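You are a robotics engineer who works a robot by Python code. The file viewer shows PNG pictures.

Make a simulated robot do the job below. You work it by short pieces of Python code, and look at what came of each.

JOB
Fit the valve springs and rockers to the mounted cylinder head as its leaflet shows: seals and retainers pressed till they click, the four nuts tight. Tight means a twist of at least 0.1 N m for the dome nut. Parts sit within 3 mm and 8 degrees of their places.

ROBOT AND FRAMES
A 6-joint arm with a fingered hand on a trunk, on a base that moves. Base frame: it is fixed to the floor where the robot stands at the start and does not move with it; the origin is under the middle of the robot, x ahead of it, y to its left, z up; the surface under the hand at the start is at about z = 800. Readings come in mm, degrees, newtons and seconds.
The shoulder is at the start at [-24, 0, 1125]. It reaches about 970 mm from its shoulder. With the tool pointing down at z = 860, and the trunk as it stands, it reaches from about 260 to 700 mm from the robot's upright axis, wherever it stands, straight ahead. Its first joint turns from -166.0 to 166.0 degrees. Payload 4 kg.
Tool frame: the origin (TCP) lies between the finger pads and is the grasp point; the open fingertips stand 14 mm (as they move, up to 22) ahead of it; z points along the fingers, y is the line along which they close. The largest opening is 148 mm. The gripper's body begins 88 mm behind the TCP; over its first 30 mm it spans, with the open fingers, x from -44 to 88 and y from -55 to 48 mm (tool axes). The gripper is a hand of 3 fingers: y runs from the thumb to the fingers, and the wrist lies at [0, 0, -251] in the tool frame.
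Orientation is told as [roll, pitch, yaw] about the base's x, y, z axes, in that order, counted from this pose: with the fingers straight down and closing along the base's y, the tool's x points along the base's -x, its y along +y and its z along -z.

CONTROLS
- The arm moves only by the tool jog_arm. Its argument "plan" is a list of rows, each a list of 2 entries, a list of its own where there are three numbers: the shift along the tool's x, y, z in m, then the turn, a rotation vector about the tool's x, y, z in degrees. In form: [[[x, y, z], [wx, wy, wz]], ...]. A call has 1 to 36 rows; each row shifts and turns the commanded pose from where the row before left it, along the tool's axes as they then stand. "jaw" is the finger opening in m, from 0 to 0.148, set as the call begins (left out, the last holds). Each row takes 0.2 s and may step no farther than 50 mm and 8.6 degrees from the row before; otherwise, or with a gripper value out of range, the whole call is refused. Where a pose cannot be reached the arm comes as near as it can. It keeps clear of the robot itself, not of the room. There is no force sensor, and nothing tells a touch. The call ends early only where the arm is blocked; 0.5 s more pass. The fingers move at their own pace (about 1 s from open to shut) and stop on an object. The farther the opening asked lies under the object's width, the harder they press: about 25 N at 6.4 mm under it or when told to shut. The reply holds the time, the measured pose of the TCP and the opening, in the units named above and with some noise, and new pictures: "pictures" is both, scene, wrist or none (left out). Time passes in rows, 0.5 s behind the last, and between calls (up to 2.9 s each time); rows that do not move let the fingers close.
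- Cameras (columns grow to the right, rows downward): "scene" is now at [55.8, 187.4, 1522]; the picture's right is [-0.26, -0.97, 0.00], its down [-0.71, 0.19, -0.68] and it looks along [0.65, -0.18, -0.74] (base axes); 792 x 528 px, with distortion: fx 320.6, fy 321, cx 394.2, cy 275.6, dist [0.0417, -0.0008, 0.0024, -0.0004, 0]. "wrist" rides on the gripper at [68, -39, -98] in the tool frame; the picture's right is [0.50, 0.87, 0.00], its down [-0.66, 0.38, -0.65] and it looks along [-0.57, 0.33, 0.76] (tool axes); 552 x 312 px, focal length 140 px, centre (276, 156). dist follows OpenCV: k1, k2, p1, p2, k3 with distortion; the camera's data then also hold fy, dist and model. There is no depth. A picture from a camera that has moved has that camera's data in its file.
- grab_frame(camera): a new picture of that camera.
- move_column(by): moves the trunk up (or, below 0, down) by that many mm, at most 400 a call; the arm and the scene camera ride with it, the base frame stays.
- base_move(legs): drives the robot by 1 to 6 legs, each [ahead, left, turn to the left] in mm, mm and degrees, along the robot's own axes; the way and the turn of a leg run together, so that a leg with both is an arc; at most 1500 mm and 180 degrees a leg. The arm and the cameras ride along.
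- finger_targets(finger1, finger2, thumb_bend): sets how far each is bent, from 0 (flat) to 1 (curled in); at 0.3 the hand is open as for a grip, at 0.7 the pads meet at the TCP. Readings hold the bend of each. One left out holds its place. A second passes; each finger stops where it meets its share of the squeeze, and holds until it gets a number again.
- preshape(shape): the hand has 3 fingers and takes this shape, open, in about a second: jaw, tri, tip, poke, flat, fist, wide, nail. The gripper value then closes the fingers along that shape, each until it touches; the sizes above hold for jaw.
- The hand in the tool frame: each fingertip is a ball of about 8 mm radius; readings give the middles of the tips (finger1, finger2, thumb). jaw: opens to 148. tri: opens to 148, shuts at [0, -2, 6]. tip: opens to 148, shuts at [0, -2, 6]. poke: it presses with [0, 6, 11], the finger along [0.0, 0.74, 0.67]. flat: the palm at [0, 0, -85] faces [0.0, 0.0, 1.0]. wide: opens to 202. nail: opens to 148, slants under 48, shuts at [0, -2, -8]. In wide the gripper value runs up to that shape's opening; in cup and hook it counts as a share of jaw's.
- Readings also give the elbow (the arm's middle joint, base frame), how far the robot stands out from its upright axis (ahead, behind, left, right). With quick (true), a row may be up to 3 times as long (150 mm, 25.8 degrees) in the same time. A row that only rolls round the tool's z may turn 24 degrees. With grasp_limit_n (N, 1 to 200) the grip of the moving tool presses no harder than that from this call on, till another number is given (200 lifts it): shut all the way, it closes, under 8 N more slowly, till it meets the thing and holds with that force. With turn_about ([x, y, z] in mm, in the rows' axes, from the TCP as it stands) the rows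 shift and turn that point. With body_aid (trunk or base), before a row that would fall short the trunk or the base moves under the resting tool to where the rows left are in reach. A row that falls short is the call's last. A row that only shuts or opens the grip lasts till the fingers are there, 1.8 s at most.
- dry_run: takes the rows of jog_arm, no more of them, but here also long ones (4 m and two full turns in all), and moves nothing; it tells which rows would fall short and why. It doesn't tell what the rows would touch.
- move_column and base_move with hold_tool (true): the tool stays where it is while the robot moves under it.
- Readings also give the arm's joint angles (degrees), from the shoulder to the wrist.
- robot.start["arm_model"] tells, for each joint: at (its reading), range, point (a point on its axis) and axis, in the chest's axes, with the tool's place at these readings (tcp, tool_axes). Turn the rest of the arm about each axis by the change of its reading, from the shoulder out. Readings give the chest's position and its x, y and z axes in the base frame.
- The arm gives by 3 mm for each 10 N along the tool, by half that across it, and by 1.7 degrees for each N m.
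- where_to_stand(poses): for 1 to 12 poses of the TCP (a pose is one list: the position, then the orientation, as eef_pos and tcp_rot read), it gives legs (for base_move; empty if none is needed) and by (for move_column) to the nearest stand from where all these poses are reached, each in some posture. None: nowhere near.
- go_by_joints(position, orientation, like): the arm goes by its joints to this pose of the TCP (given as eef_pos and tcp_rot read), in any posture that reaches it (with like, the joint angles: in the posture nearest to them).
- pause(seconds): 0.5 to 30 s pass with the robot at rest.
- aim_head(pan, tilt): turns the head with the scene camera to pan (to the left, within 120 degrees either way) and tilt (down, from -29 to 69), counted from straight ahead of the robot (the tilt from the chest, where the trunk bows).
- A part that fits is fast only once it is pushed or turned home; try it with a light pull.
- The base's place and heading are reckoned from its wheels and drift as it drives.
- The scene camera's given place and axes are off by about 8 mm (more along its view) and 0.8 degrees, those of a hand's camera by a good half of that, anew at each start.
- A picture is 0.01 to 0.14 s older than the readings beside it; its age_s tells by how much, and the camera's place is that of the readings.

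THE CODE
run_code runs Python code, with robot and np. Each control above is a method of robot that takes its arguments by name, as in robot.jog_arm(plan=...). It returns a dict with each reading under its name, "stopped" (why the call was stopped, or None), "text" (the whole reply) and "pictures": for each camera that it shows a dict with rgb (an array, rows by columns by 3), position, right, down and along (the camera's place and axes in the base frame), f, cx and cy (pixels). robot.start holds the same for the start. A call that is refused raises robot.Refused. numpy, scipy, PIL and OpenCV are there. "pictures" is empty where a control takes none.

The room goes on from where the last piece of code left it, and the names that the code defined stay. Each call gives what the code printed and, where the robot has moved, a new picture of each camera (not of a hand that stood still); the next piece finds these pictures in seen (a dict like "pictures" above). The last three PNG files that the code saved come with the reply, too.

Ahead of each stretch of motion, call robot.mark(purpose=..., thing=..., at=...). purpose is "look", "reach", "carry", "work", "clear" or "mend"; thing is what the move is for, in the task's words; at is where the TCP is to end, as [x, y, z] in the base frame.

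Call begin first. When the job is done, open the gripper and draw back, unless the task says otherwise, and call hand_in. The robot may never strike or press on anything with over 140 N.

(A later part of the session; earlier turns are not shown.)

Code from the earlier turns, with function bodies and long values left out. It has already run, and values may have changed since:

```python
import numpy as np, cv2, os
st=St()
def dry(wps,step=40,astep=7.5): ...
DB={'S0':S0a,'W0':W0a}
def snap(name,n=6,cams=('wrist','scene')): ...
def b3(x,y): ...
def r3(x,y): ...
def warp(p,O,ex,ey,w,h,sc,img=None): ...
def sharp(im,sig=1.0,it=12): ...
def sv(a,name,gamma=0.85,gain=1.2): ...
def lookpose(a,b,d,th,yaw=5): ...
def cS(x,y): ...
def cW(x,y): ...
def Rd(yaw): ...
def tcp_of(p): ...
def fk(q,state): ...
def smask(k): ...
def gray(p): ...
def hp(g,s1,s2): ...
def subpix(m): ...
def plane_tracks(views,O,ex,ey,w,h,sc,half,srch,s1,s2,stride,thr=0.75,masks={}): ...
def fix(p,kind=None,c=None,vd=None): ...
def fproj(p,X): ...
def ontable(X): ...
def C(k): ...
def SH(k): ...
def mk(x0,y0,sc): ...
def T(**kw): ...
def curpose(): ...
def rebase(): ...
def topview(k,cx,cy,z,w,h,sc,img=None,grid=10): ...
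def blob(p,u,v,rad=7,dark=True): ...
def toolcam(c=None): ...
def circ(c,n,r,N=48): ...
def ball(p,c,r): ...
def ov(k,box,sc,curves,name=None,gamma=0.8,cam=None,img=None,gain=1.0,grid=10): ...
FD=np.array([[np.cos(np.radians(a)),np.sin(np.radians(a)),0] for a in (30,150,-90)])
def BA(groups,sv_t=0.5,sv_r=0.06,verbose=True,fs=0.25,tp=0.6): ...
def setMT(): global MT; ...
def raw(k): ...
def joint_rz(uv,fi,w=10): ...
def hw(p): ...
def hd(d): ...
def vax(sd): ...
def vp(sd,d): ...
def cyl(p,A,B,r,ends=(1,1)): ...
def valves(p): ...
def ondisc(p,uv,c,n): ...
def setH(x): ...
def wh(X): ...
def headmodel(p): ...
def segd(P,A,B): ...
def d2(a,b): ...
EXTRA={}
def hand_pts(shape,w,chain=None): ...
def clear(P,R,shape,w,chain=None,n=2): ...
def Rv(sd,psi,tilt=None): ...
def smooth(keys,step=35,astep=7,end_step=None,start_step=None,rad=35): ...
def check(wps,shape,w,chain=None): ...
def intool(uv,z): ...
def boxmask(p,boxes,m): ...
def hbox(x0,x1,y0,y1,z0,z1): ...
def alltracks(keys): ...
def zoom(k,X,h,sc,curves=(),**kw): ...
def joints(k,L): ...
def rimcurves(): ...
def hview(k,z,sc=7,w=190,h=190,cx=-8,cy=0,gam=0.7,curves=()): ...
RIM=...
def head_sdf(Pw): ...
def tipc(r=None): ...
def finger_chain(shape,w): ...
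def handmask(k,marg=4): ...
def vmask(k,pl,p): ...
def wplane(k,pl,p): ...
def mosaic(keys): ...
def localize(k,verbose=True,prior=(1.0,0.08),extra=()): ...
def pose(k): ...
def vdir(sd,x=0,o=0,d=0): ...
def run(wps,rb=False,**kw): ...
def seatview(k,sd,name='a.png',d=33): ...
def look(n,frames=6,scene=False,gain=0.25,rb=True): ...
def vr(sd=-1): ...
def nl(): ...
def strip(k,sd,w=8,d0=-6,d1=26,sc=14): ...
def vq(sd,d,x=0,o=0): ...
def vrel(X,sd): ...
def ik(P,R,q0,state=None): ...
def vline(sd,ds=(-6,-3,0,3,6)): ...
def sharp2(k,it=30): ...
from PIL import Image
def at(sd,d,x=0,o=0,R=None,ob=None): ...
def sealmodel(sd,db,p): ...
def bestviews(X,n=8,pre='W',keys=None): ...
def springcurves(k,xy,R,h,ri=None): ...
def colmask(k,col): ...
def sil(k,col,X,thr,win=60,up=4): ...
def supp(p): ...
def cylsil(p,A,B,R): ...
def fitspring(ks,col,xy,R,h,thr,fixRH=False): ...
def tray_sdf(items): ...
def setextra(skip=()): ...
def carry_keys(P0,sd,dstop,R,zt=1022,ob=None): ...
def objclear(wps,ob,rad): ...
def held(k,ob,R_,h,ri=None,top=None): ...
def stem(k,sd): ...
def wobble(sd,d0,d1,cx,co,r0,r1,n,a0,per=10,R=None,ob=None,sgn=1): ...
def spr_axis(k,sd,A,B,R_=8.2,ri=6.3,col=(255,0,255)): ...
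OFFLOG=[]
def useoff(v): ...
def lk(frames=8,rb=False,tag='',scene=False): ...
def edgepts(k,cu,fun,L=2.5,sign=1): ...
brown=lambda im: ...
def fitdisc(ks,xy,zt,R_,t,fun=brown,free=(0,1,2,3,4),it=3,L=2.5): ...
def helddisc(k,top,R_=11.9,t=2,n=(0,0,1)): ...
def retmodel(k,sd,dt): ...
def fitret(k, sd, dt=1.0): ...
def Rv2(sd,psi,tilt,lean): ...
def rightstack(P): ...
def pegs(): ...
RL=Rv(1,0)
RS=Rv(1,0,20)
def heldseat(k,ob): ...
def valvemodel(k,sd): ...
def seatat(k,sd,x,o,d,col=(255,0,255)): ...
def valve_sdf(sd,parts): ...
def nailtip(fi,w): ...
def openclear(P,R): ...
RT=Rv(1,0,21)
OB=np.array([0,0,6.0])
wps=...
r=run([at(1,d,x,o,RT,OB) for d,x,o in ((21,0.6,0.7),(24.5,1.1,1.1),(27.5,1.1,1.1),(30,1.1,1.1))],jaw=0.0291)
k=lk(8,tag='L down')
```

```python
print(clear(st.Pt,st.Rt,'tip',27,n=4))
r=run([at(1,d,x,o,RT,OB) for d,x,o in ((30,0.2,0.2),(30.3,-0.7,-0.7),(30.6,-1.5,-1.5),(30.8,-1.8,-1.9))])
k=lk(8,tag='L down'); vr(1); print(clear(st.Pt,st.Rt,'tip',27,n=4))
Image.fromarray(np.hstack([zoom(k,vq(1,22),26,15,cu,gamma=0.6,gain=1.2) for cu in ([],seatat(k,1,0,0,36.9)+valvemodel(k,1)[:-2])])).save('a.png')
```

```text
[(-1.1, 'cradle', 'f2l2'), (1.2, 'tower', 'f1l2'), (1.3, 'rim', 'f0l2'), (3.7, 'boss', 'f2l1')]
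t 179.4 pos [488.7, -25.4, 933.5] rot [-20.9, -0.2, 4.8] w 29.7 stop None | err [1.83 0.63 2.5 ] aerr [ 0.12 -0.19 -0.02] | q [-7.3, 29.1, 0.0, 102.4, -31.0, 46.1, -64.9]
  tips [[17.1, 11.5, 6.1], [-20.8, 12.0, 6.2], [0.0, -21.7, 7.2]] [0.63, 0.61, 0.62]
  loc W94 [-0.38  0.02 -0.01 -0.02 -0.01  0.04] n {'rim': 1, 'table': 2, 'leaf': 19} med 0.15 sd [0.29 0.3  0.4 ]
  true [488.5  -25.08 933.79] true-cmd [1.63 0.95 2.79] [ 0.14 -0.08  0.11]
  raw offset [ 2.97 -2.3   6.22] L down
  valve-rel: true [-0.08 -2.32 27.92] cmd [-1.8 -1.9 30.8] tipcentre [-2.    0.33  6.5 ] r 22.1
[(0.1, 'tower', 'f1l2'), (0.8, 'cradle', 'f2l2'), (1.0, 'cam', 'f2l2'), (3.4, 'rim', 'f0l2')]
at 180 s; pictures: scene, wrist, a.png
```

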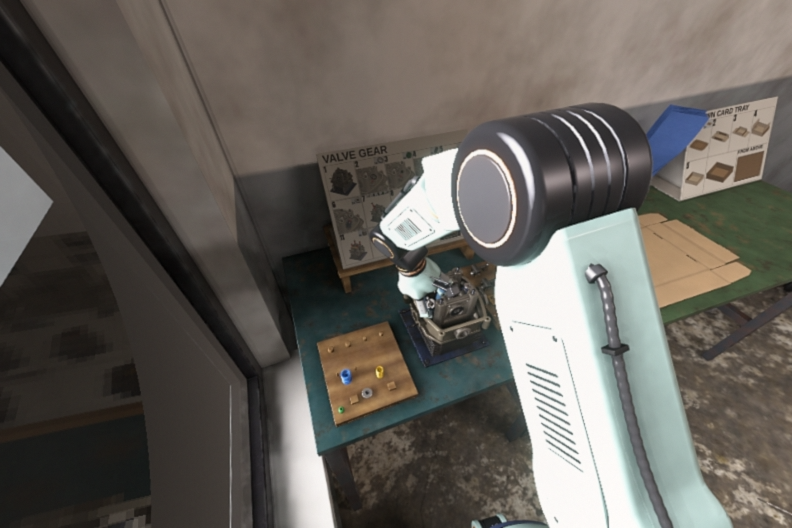

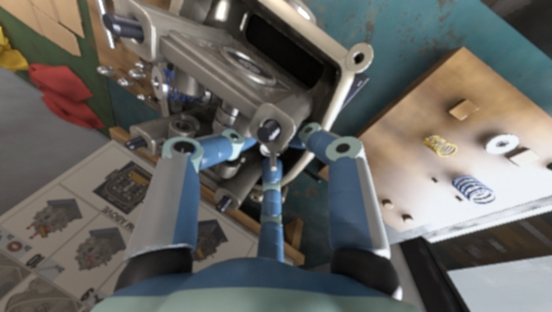

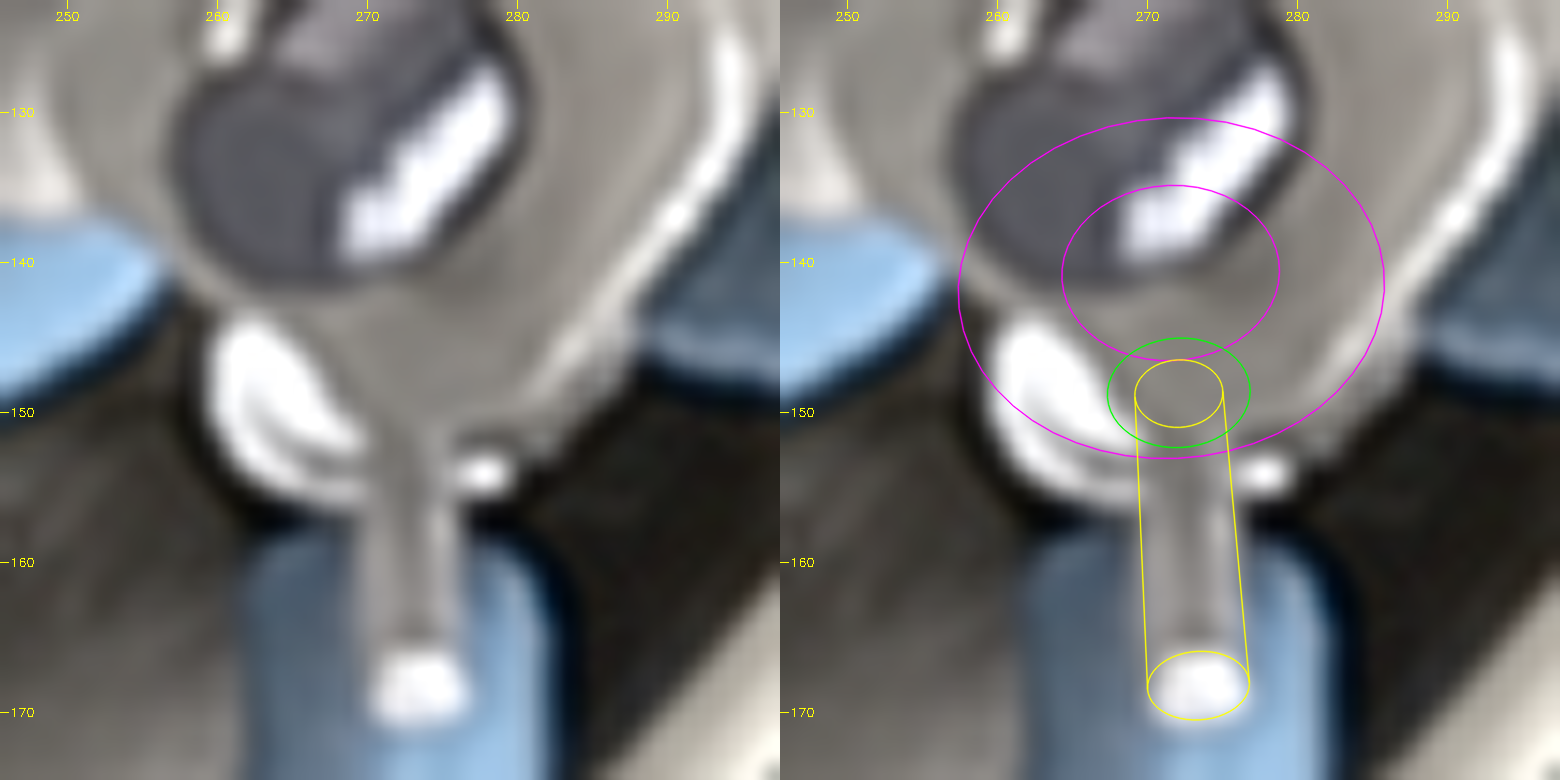

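```python
r=run([at(1,d,x,o,RT,OB) for d,x,o in ((30.3,-0.5,-0.2),(31,0.3,1.0),(32.5,0.3,1.2),(33.5,0.2,1.1))])
k=lk(8,tag='L down'); vr(1); print(clear(st.Pt,st.Rt,'tip',27,n=4))
def balls(k):
    P,R=pose(k); return [(c,(0,255,0)) for t in DB[k]['state']['fingertips'] for c in [ball(C(k),P+R@np.array(t),8)]]
Image.fromarray(np.hstack([zoom(k,vq(1,22),26,15,cu,gamma=0.8,gain=1.0) for cu in ([],seatat(k,1,0,0,36.9)+valvemodel(k,1)[:-2]+balls(k))])).save('a.png')
```

```text
t 181.0 pos [489.6, -23.4, 933.1] rot [-20.5, -0.1, 4.9] w 29.4 stop None | err [0.87 0.88 5.81] aerr [ 0.51 -0.06  0.08] | q [-7.3, 29.5, 0.0, 101.8, -30.6, 46.3, -65.4]
  tips [[20.4, 9.8, 5.6], [-18.2, 9.9, 5.2], [0.0, -21.7, 7.2]] [0.62, 0.63, 0.62]
  loc W95 [-0.09  0.38 -0.03 -0.02  0.02  0.05] n {'rim': 1, 'table': 1, 'leaf': 21} med 0.09 sd [0.23 0.23 0.43]
  true [490.04 -23.41 933.49] true-cmd [1.31 0.87 6.21] [ 0.44 -0.    0.24]
  raw offset [ 2.65 -2.38  9.64] L down
  valve-rel: true [ 1.59 -0.77 27.55] cmd [ 0.2  1.1 33.5] tipcentre [ 1.07 -0.04  6.  ] r 21.7
[(-1.0, 'cradle', 'f2l2'), (0.2, 'tower', 'f1l2'), (2.2, 'cam', 'f2l2'), (2.5, 'rim', 'f0l2')]
at 181 s; pictures: scene, wrist, a.png
```

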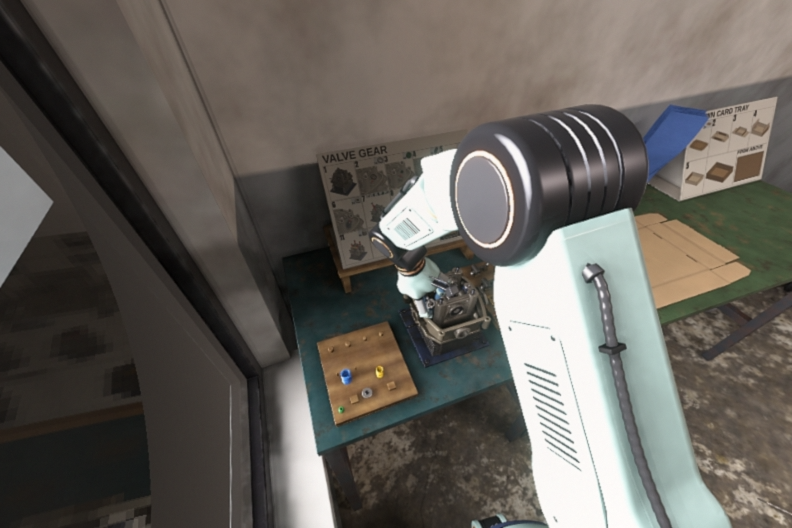

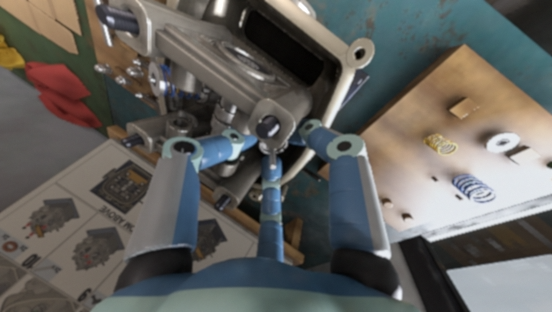

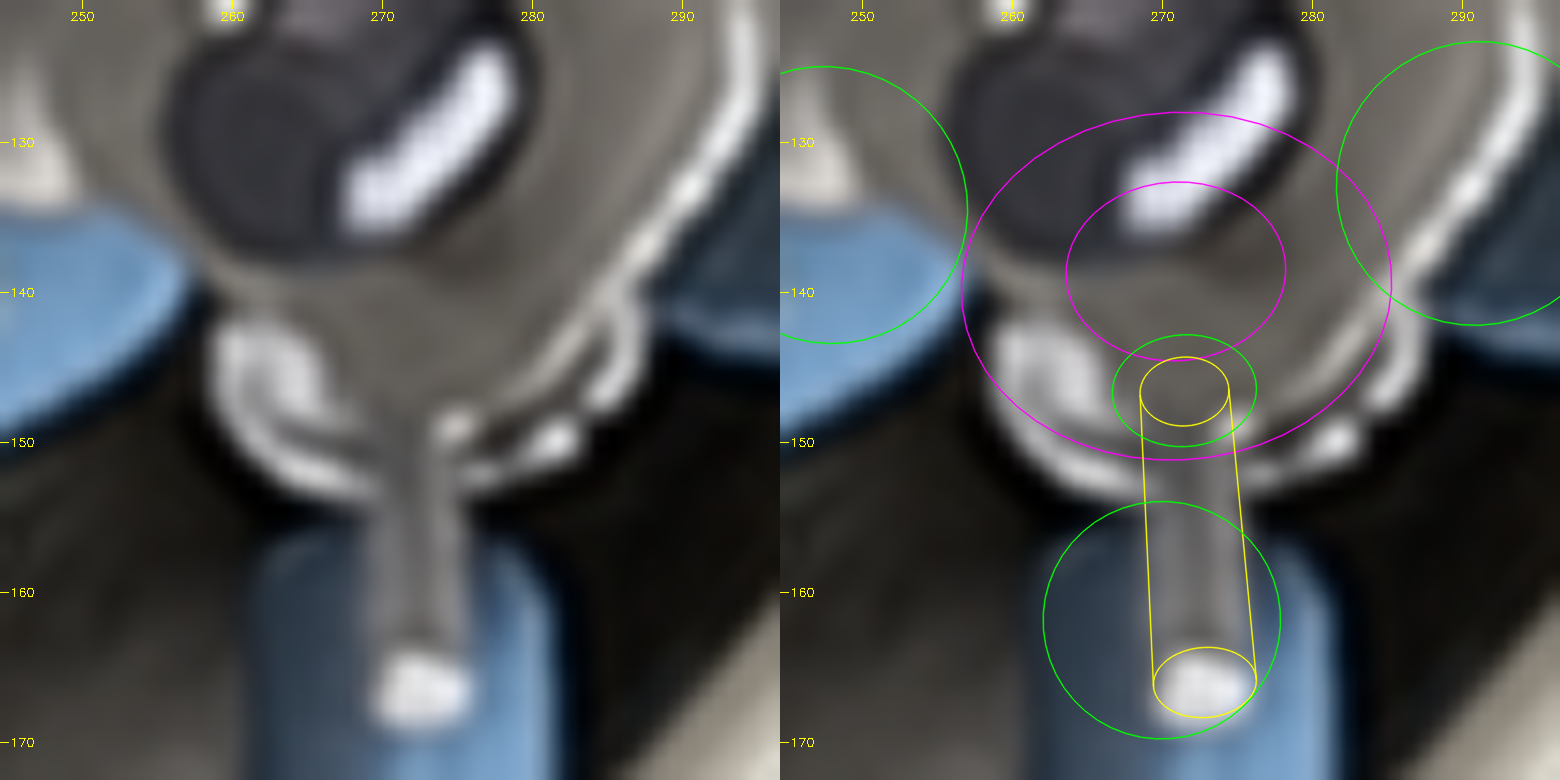

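```python
r=run([at(1,29,0.3,0.2,RT,OB),at(1,25,0.3,0.3,RT,OB),at(1,21,0.3,0.3,RT,OB)])
k=lk(10,tag='L up'); vr(1)
def rimcurves(z=927):
    pts=np.vstack([np.linspace(RIM[i],RIM[i+1],6) for i in range(len(RIM)-1)])
    return [hw(np.c_[pts[:,0],s*pts[:,1],np.full(len(pts),z)]) for s in (1,-1)]
def chaincurves(k,shape,w):
    P,R=pose(k); ch=finger_chain(shape,w); return [(np.array([P+R@(d*q[0]+[0,0,q[1]]) for q in ch[1:]]),(0,255,0)) for d in FD]
Image.fromarray(np.vstack([np.hstack([ov(q,(200,60,380,230),5,rimcurves()+chaincurves(q,s_,w_),gamma=0.7) for q,s_,w_ in qs]) for qs in ((('W91','nail',22),('W95','tip',28)),((k,'tip',28),('W29','tip',27)))])).save('a.png')
```

```text
t 182.1 pos [488.5, -22.9, 937.0] rot [-21.2, 0.0, 5.0] w 29.4 stop None | err [ 0.05 -3.13 -1.97] aerr [-0.2  -0.02  0.18] | q [-7.9, 28.8, 0.0, 102.0, -31.0, 47.1, -64.8]
  tips [[20.1, 13.1, 6.3], [-20.9, 14.0, 6.7], [0.0, -21.7, 7.2]] [0.61, 0.61, 0.62]
  loc W96 [ 0.76  0.1  -0.48  0.01 -0.03  0.02] n {'rim': 1, 'table': 3, 'leaf': 21} med 0.13 sd [0.31 0.32 0.37]
  true [488.57 -21.72 938.76] true-cmd [ 0.12 -1.95 -0.2 ] [-0.17  0.    0.32]
  raw offset [ 1.46 -5.2   3.23] L up
  valve-rel: true [ 0.27 -1.4  22.01] cmd [ 0.3  0.3 21. ] tipcentre [-0.66  1.88  6.73] r 23.6
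at 182 s; pictures: scene, wrist, a.png
```

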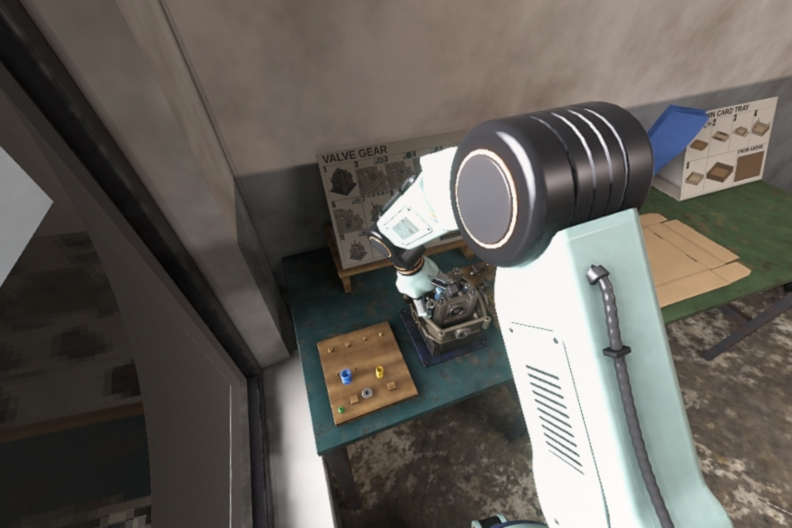

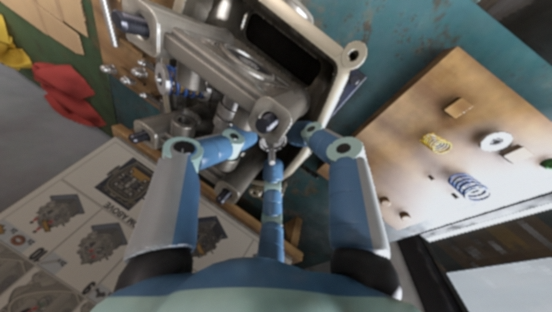

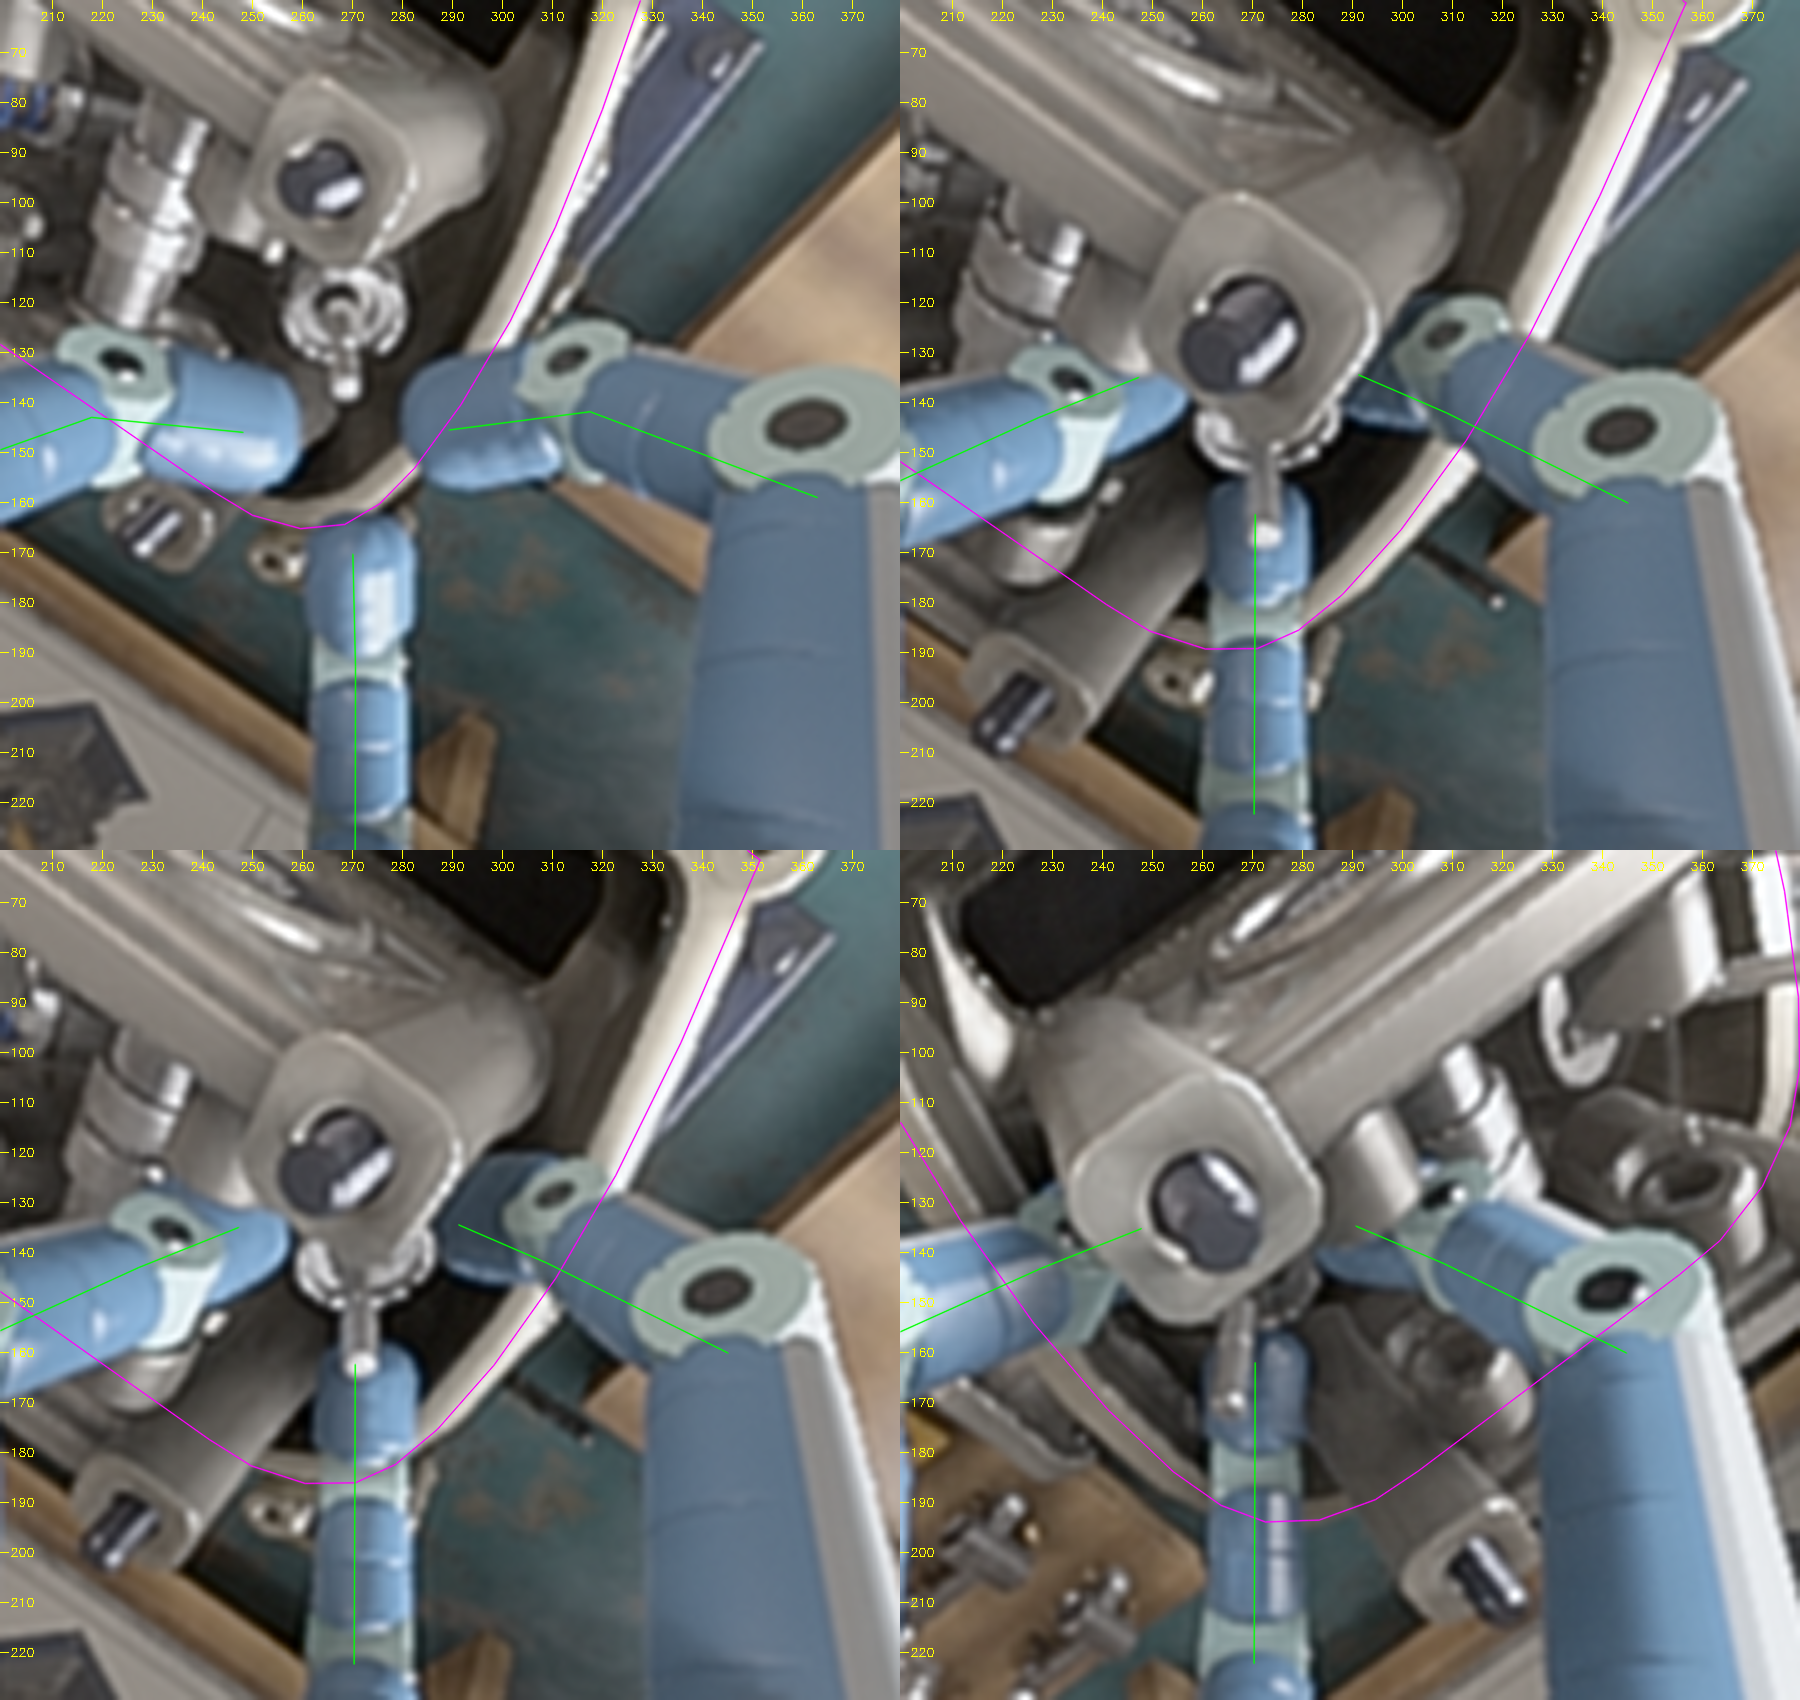

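```python
def leftrim(P):
    R2=RIM.copy(); R2[:,1]=np.maximum(R2[:,1]-2.3,0); Q=P
    dd=np.min([segd(Q[:,:2],R2[i],R2[i+1]) for i in range(len(R2)-1)],0); return d2(dd-1.5,Q[:,2]-925.5)-2
EXTRA['rimL']=leftrim
for q,w in (('W93',27),('W94',32),('W95',28),('W87',21),('W90',22)):
    P,R=pose(q); print(q,clear(P,R,DB[q]['state']['shape'],w,n=3))
for tilt in (15,17,19,21):
    for lean in (0,3):
        R=Rv2(1,0,tilt,lean); print(tilt,lean,[clear(at(1,d,x,o,R,OB)[0],R,'tip',w,n=3) for d,x,o,w in ((29.5,0.2,-1.5,31),(30.7,0,-1.3,26))])
print(Rv2(1,0,0,5)@np.array([0,0,1.]))
```

```text
W93 [(-1.1, 'cradle', 'f2l2'), (-0.2, 'rimL', 'f0l2'), (1.2, 'tower', 'f1l2')]
W94 [(-0.9, 'cam', 'f2l2'), (-0.4, 'tower', 'f1l2'), (0.9, 'cradle', 'f2l2')]
W95 [(-1.0, 'cradle', 'f2l2'), (0.1, 'tower', 'f1l2'), (0.9, 'rimL', 'f0l2')]
W87 [(0.2, 'tower', 'f1l2'), (0.7, 'cradle', 'f2l2'), (1.1, 'rimL', 'f0l1')]
W90 [(-3.0, 'tower', 'f1l2'), (-0.1, 'cradle', 'f2l2'), (1.0, 'cam', 'f2l2')]
15 0 [[(-3.1, 'cam', 'f2l2'), (-0.6, 'tower', 'f1l2'), (0.1, 'cradle', 'f2l1')], [(-2.1, 'cam', 'f2l2'), (-0.5, 'tower', 'f1l2'), (0.3, 'cradle', 'f2l1')]]
15 3 [[(-3.1, 'cam', 'f2l2'), (-1.4, 'cradle', 'f2l1'), (-0.7, 'tower', 'f1l2')], [(-2.1, 'cam', 'f2l2'), (-1.2, 'cradle', 'f2l1'), (-0.7, 'tower', 'f1l2')]]
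17 0 [[(-2.3, 'cam', 'f2l2'), (-0.5, 'tower', 'f1l2'), (0.2, 'cradle', 'f2l1')], [(-1.3, 'cam', 'f2l2'), (-0.3, 'tower', 'f1l2'), (0.3, 'cradle', 'f2l1')]]
17 3 [[(-2.3, 'cam', 'f2l2'), (-1.4, 'cradle', 'f2l1'), (-0.6, 'tower', 'f1l2')], [(-1.3, 'cam', 'f2l2'), (-1.2, 'cradle', 'f2l1'), (-0.4, 'tower', 'f1l2')]]
19 0 [[(-1.6, 'cam', 'f2l2'), (-0.5, 'tower', 'f1l2'), (0.4, 'cradle', 'f2l1')], [(-0.5, 'cam', 'f2l2'), (-0.2, 'tower', 'f1l2'), (0.3, 'cradle', 'f2l1')]]
19 3 [[(-1.6, 'cam', 'f2l2'), (-1.2, 'cradle', 'f2l1'), (-0.5, 'tower', 'f1l2')], [(-1.3, 'cradle', 'f2l1'), (-0.5, 'cam', 'f2l2'), (-0.3, 'tower', 'f1l2')]]
21 0 [[(-0.8, 'cam', 'f2l2'), (-0.5, 'tower', 'f1l2'), (-0.3, 'rimL', 'f0l2')], [(-0.1, 'tower', 'f1l2'), (0.1, 'rimL', 'f0l2'), (0.3, 'cam', 'f2l2')]]
21 3 [[(-1.0, 'cradle', 'f2l2'), (-0.9, 'cam', 'f2l2'), (-0.5, 'tower', 'f1l2')], [(-1.2, 'cradle', 'f2l1'), (-0.2, 'tower', 'f1l2'), (0.3, 'cam', 'f2l2')]]
[-0.09 -0.01 -1.  ]
at 182 s; pictures: none, as the robot has not moved
```

```python
RT=Rv(1,0,19.3); useoff((1.6,-3.1,4.2))
r=run([at(1,d,x,o,RT,OB) for d,x,o in ((24.5,0.2,-1.6),(27.5,0.2,-1.7),(29.6,0.2,-1.7))])
k=lk(8,tag='L down'); vr(1); print(clear(st.Pt,st.Rt,'tip',30,n=4))
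Image.fromarray(np.hstack([zoom(k,vq(1,22),26,15,cu,gamma=0.8,gain=1.0) for cu in ([],seatat(k,1,0,0,36.9)+valvemodel(k,1)[:-2]+balls(k))])).save('a.png')
```

```text
t 183.2 pos [489.7, -25.6, 932.4] rot [-19.4, 0.3, 5.1] w 30.4 stop None | err [ 0.88 -0.25  0.34] aerr [-0.13  0.29  0.28] | q [-6.6, 29.1, 0.0, 101.9, -28.9, 45.9, -67.5]
  tips [[19.0, 11.9, 5.1], [-19.6, 11.2, 5.7], [0.0, -21.7, 7.2]] [0.62, 0.62, 0.62]
  loc W97 [-1.07 -0.69 -0.28  0.    0.03 -0.01] n {'rim': 1, 'table': 1, 'leaf': 20} med 0.11 sd [0.24 0.24 0.42]
  true [489.24 -25.2  933.53] true-cmd [0.42 0.15 1.47] [-0.16  0.17  0.41]
  raw offset [ 2.02 -2.95  5.67] L down
  valve-rel: true [ 0.63 -2.23 28.22] cmd [ 0.2 -1.7 29.6] tipcentre [-0.1   0.53  6.  ] r 22.2
[(-0.7, 'cam', 'f2l2'), (-0.6, 'tower', 'f1l2'), (-0.2, 'cradle', 'f2l2'), (1.9, 'rimL', 'f0l2')]
at 183 s; pictures: scene, wrist, a.png
```

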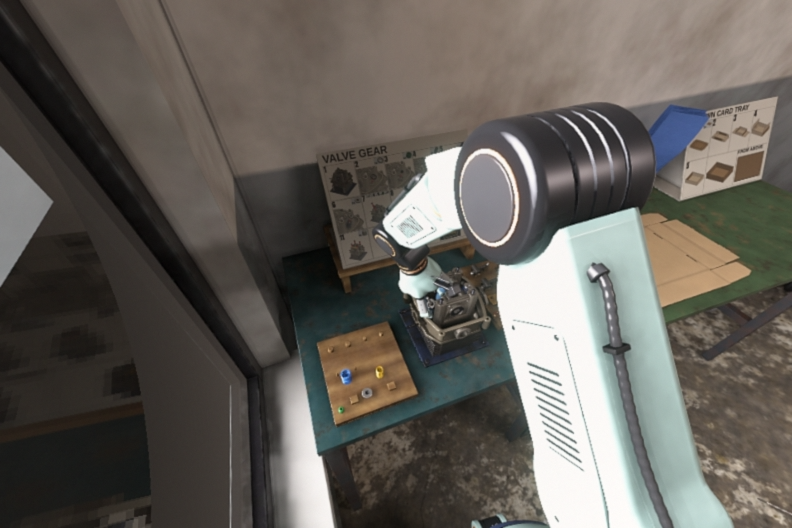

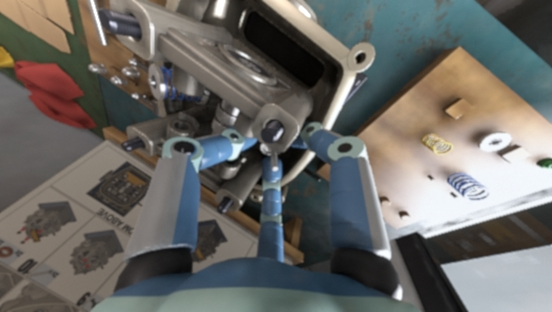

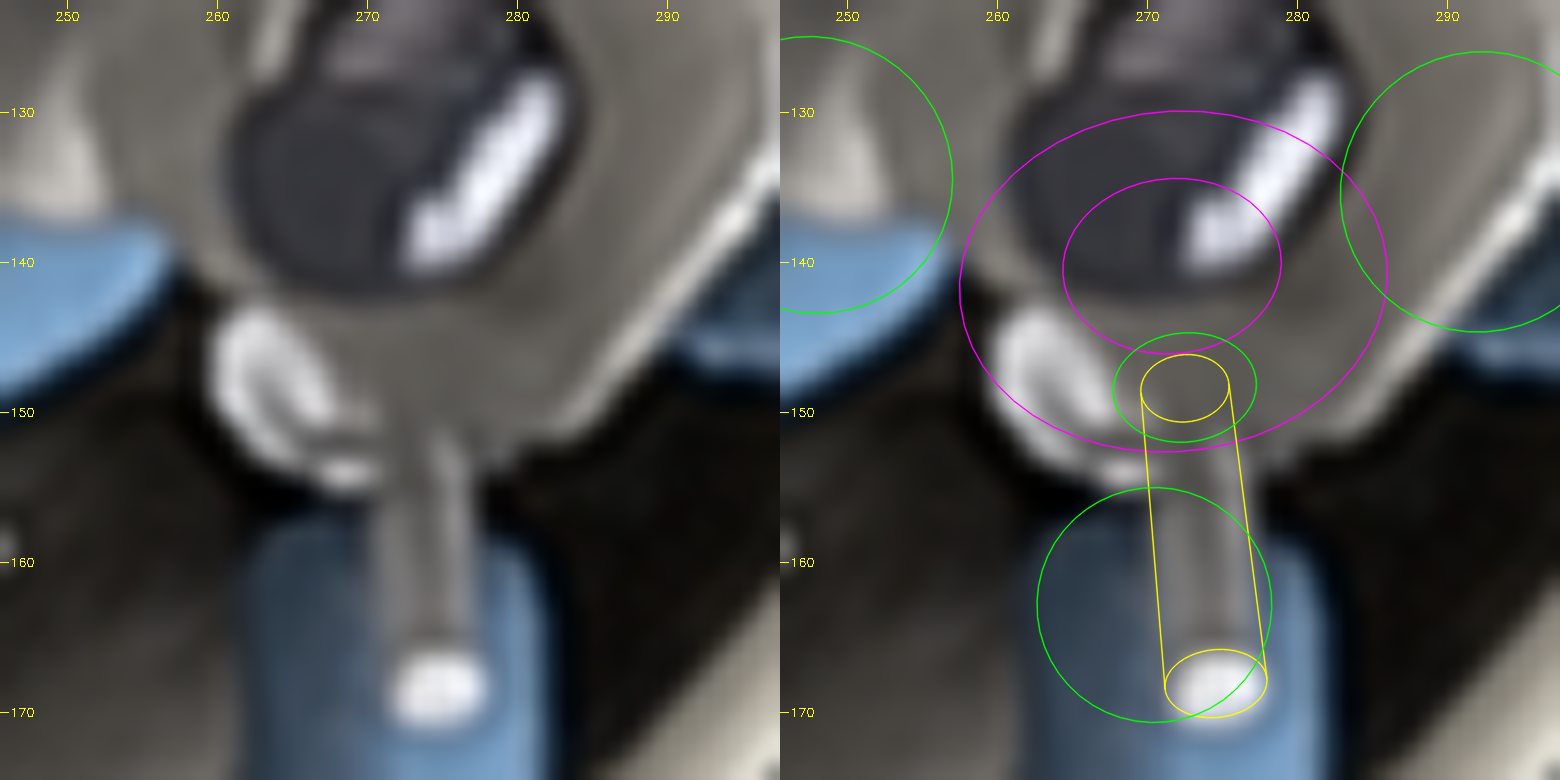

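```python
r=run([at(1,31,0.0,-1.6,RT,OB),at(1,32.2,0.0,-1.6,RT,OB)])
k=lk(6,tag='L down'); vr(1)
k0=k
r=run([at(1,32.3,-0.1,-1.6,RT,OB)],hold=1,jaw=0.0255)
k=lk(8,tag='L down'); vr(1); print(clear(st.Pt,st.Rt,'tip',26,n=4))
Image.fromarray(np.hstack([zoom(q,vq(1,22),22,14,cu,gamma=0.8,gain=1.0) for q,cu in ((k0,seatat(k0,1,0,0,36.9)),(k,[]),(k,seatat(k,1,0,0,36.9)+valvemodel(k,1)[:-2]+balls(k)))])).save('a.png')
```

```text
t 183.9 pos [488.7, -27.4, 931.7] rot [-19.2, 0.3, 5.0] w 29.3 stop None | err [-0.   -1.04  2.04] aerr [0.07 0.31 0.18] | q [-6.5, 29.2, 0.0, 101.9, -28.6, 45.8, -67.7]
  tips [[18.6, 10.6, 5.7], [-19.6, 11.2, 5.7], [0.0, -21.7, 7.2]] [0.62, 0.62, 0.62]
  loc W98 [-0.06 -0.07  0.52 -0.04 -0.01  0.15] n {'rim': 1, 'table': 1, 'leaf': 19} med 0.13 sd [0.26 0.27 0.43]
  true [488.84 -25.18 933.26] true-cmd [0.13 1.18 3.6 ] [-0.02  0.25  0.28]
  raw offset [ 1.73 -1.92  7.8 ] L down
  valve-rel: true [ 0.22 -2.05 28.44] cmd [-0.  -1.6 32.2] tipcentre [-0.67  0.19  6.2 ] r 21.9
t 184.8 pos [489.1, -25.0, 931.0] rot [-19.5, -0.2, 5.2] w 26.8 stop None | err [0.49 1.41 1.43] aerr [-0.18 -0.22  0.38] | q [-6.6, 29.1, 0.0, 102.5, -29.4, 45.1, -66.9]
  tips [[16.6, 7.3, 4.0], [-13.7, 8.0, 2.7], [-0.1, -18.0, 4.7]] [0.66, 0.67, 0.63]
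  loc W99 [-1.6  -0.64 -0.4   0.03  0.05 -0.01] n {'rim': 1, 'leaf': 19} med 0.13 sd [0.23 0.24 0.44]
  true [488.18 -24.9  930.59] true-cmd [-0.43  1.51  1.02] [-0.21 -0.25  0.37]
  raw offset [ 1.17 -1.59  5.22] L down
  valve-rel: true [-0.36 -0.65 30.73] cmd [-0.1 -1.6 32.3] tipcentre [ 1.26 -0.73  3.8 ] r 17.3
[(-0.0, 'rimL', 'f0l2'), (0.1, 'cam', 'f2l2'), (0.5, 'tower', 'f0l2'), (0.6, 'cradle', 'f2l1')]
at 185 s; pictures: scene, wrist, a.png
```

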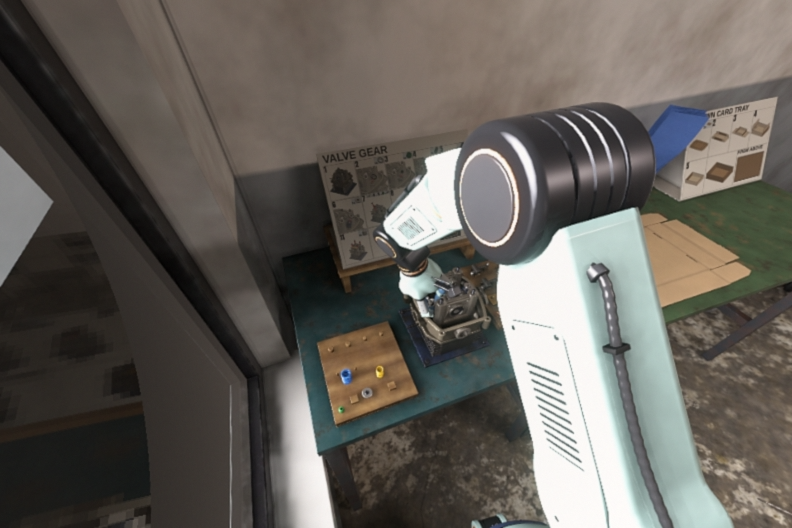

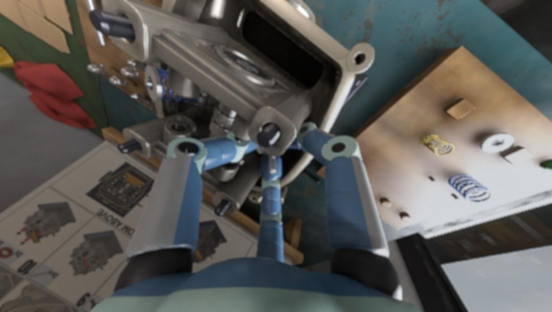

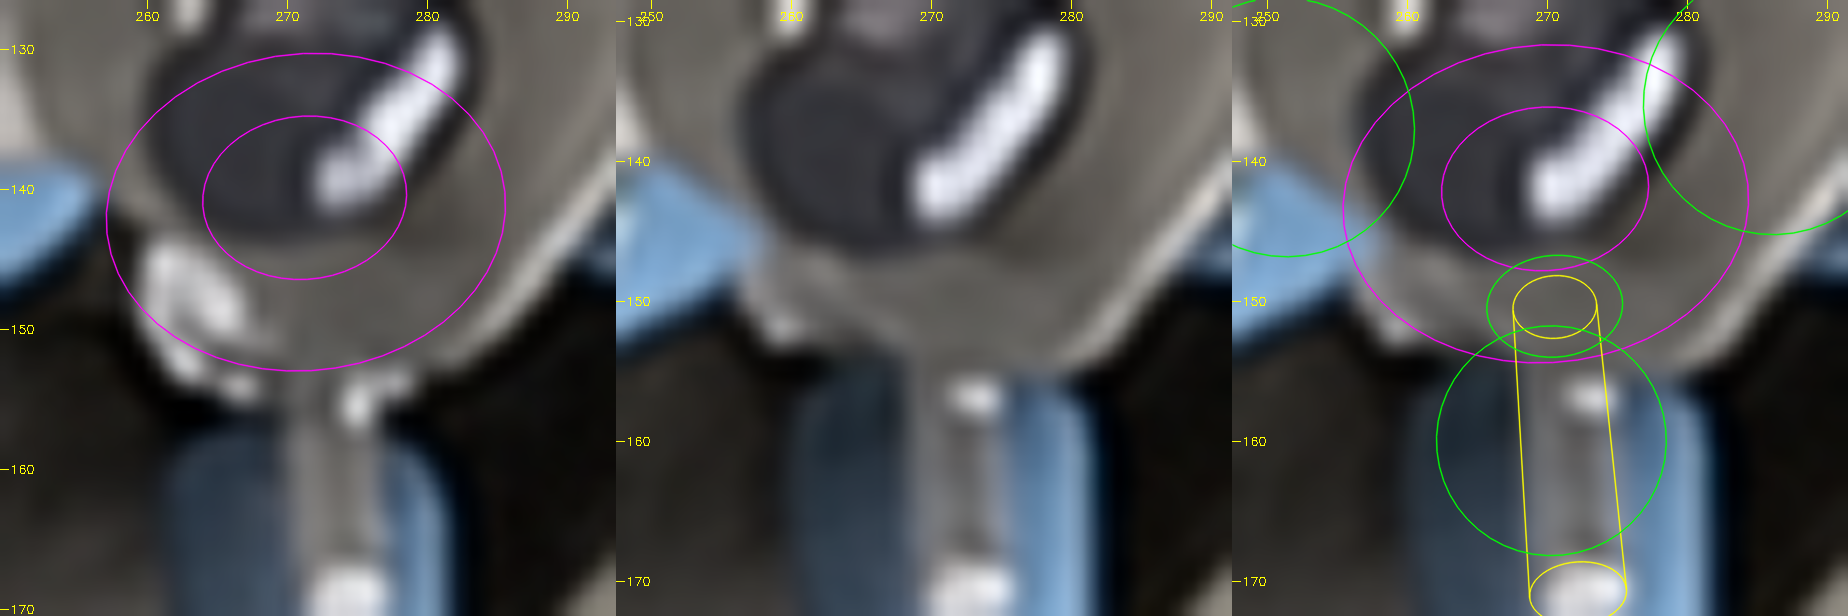

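```python
robot.mark(purpose='clear',thing='spring seat',at=list(map(float,vq(1,-22))))
r=run([at(1,d,x,o,RT,OB) for d,x,o in ((31.5,-0.1,-1.6),(30,0,-1.5),(26,0,-1),(18,0,-0.3),(8,0,0),(-4,0,0),(-16,0,0))],jaw=0.029)
k=lk(12,tag='L retreat')
Image.fromarray(np.hstack([zoom(q,vq(1,28),20,15,cu,gamma=0.8,gain=1.0) for q,cu in ((k,[]),(k,seatat(k,1,0,0,36.9)+valvemodel(k,1)[:-2]),('W91',seatat('W91',1,0,0,36.9)))])).save('a.png')
```

```text
t 186.6 pos [486.8, -4.0, 969.6] rot [-19.6, -0.2, 5.1] w 28.4 stop None | err [-0.08  0.76 -3.14] aerr [-0.28 -0.23  0.28] | q [-9.2, 25.4, 0.0, 101.2, -27.3, 50.6, -67.5]
  tips [[19.1, 9.5, 5.9], [-19.0, 10.9, 5.7], [0.3, -22.7, 5.4]] [0.63, 0.63, 0.62]
  loc W100 [-0.92  0.32  0.75 -0.02 -0.05 -0.01] n {'rim': 1, 'table': 11, 'leaf': 30} med 0.15 sd [0.26 0.29 0.35]
  true [486.23  -4.44 971.31] true-cmd [-0.65  0.32 -1.43] [-0.35 -0.06  0.33]
  raw offset [ 0.95 -2.78  2.77] L retreat
at 187 s; pictures: scene, wrist, a.png
```

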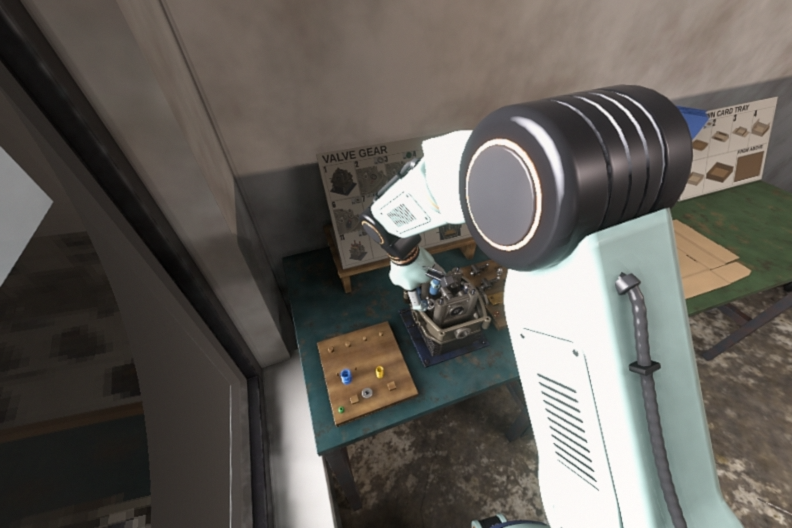

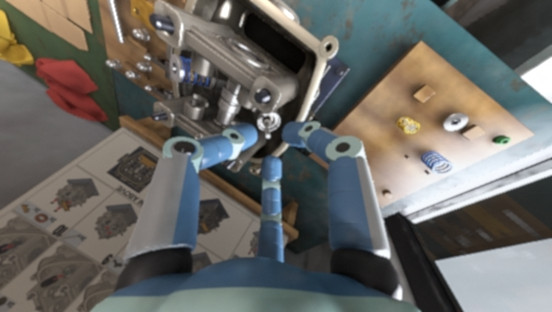

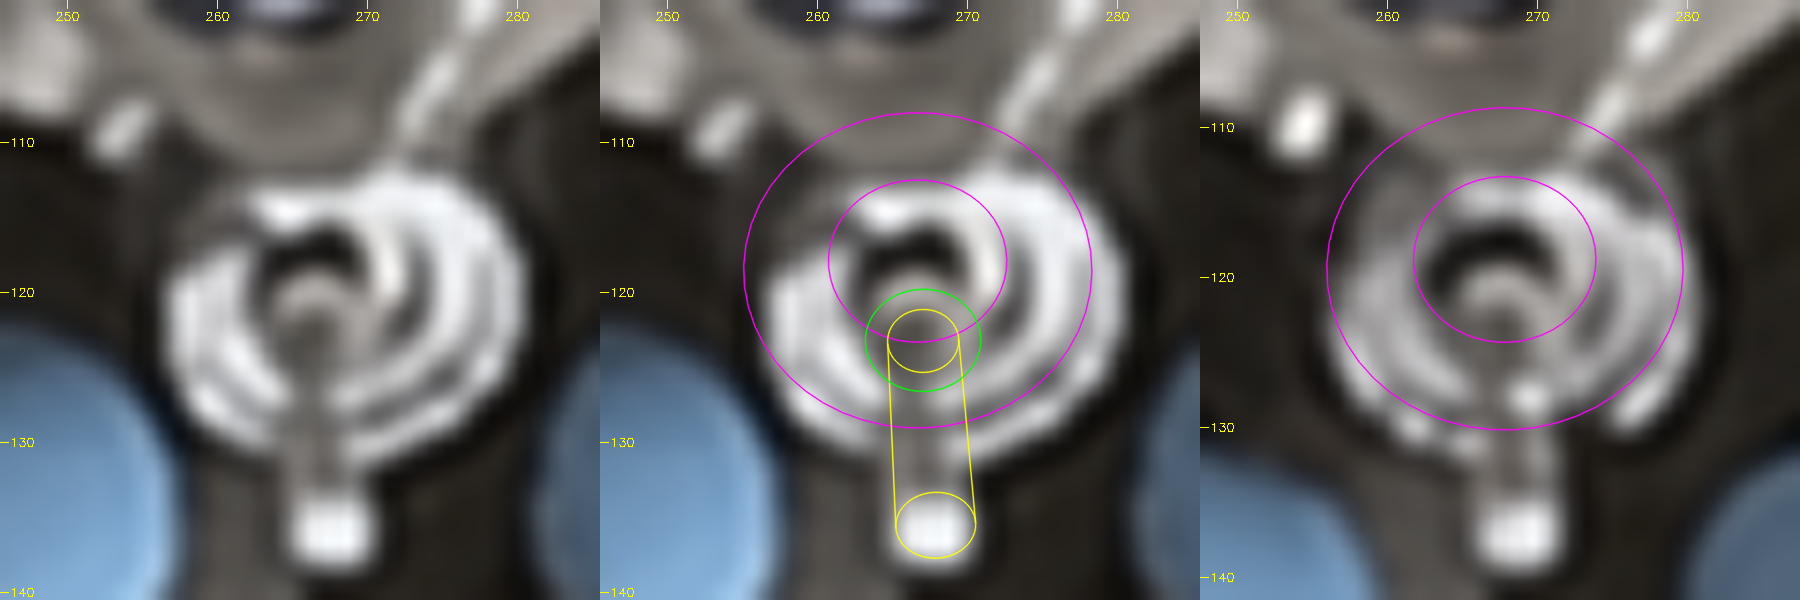

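```python
robot.mark(purpose='mend',thing='spring seat',at=list(map(float,at(1,22,0,-3,RL,OB)[0])))
useoff((1.6,-2.9,4.4))
for d,x,o in ((15,0.5,2),(22,0.5,2.2),(22,0,-5),(25,0,-3)): print(clear(at(1,d,x,o,RL,OB)[0],RL,'tip',15,n=3))
r=run([at(1,d,x,o,RL,OB) for d,x,o in ((-15,0,0.3),(-9,0,0.6),(0,0.2,1),(8,0.3,1.5),(13,0.4,2),(16,0.4,2))],jaw=0.015)
k=lk(8,tag='L near'); vr(1)
Image.fromarray(np.hstack([zoom(k,vq(1,22),22,16,cu,gamma=0.8,gain=1.0) for cu in ([],seatat(k,1,0,0,36.9)+valvemodel(k,1)[:-2]+balls(k))])).save('a.png')
```

```text
[(1.4, 'cradle', 'f2l2'), (2.9, 'stem', 'f2l2'), (5.7, 'rimL', 'f0l2')]
[(0.5, 'cradle', 'f2l2'), (1.2, 'stem', 'f2l2'), (2.1, 'rimL', 'f0l2')]
[(1.4, 'cradle', 'f2l2'), (1.4, 'tower', 'f1l2'), (1.6, 'stem', 'f1l2')]
[(1.0, 'cradle', 'f2l2'), (1.8, 'tower', 'f1l2'), (1.9, 'stem', 'f1l2')]
t 188.1 pos [490.2, -15.4, 939.5] rot [-24.9, 0.2, 5.1] w 14.8 stop None | err [ 1.99  0.37 -3.14] aerr [-0.11  0.19  0.28] | q [-10.1, 29.7, 0.0, 101.4, -35.2, 49.7, -59.9]
  tips [[14.0, 8.0, 5.6], [-14.1, 8.6, 6.1], [0.2, -15.6, 5.3]] [0.66, 0.66, 0.66]
  loc W101 [-0.77  0.72  0.02 -0.01  0.03  0.12] n {'rim': 1, 'table': 2, 'leaf': 29} med 0.13 sd [0.28 0.28 0.38]
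  true [489.41 -16.13 940.53] true-cmd [ 1.2  -0.37 -2.1 ] [-0.1   0.2   0.28]
  raw offset [ 2.8  -3.27  2.3 ] L near
  valve-rel: true [ 1.56  2.45 18.11] cmd [ 0.4  2.  16. ] tipcentre [-0.22  0.48  5.67] r 16.1
at 188 s; pictures: scene, wrist, a.png
```

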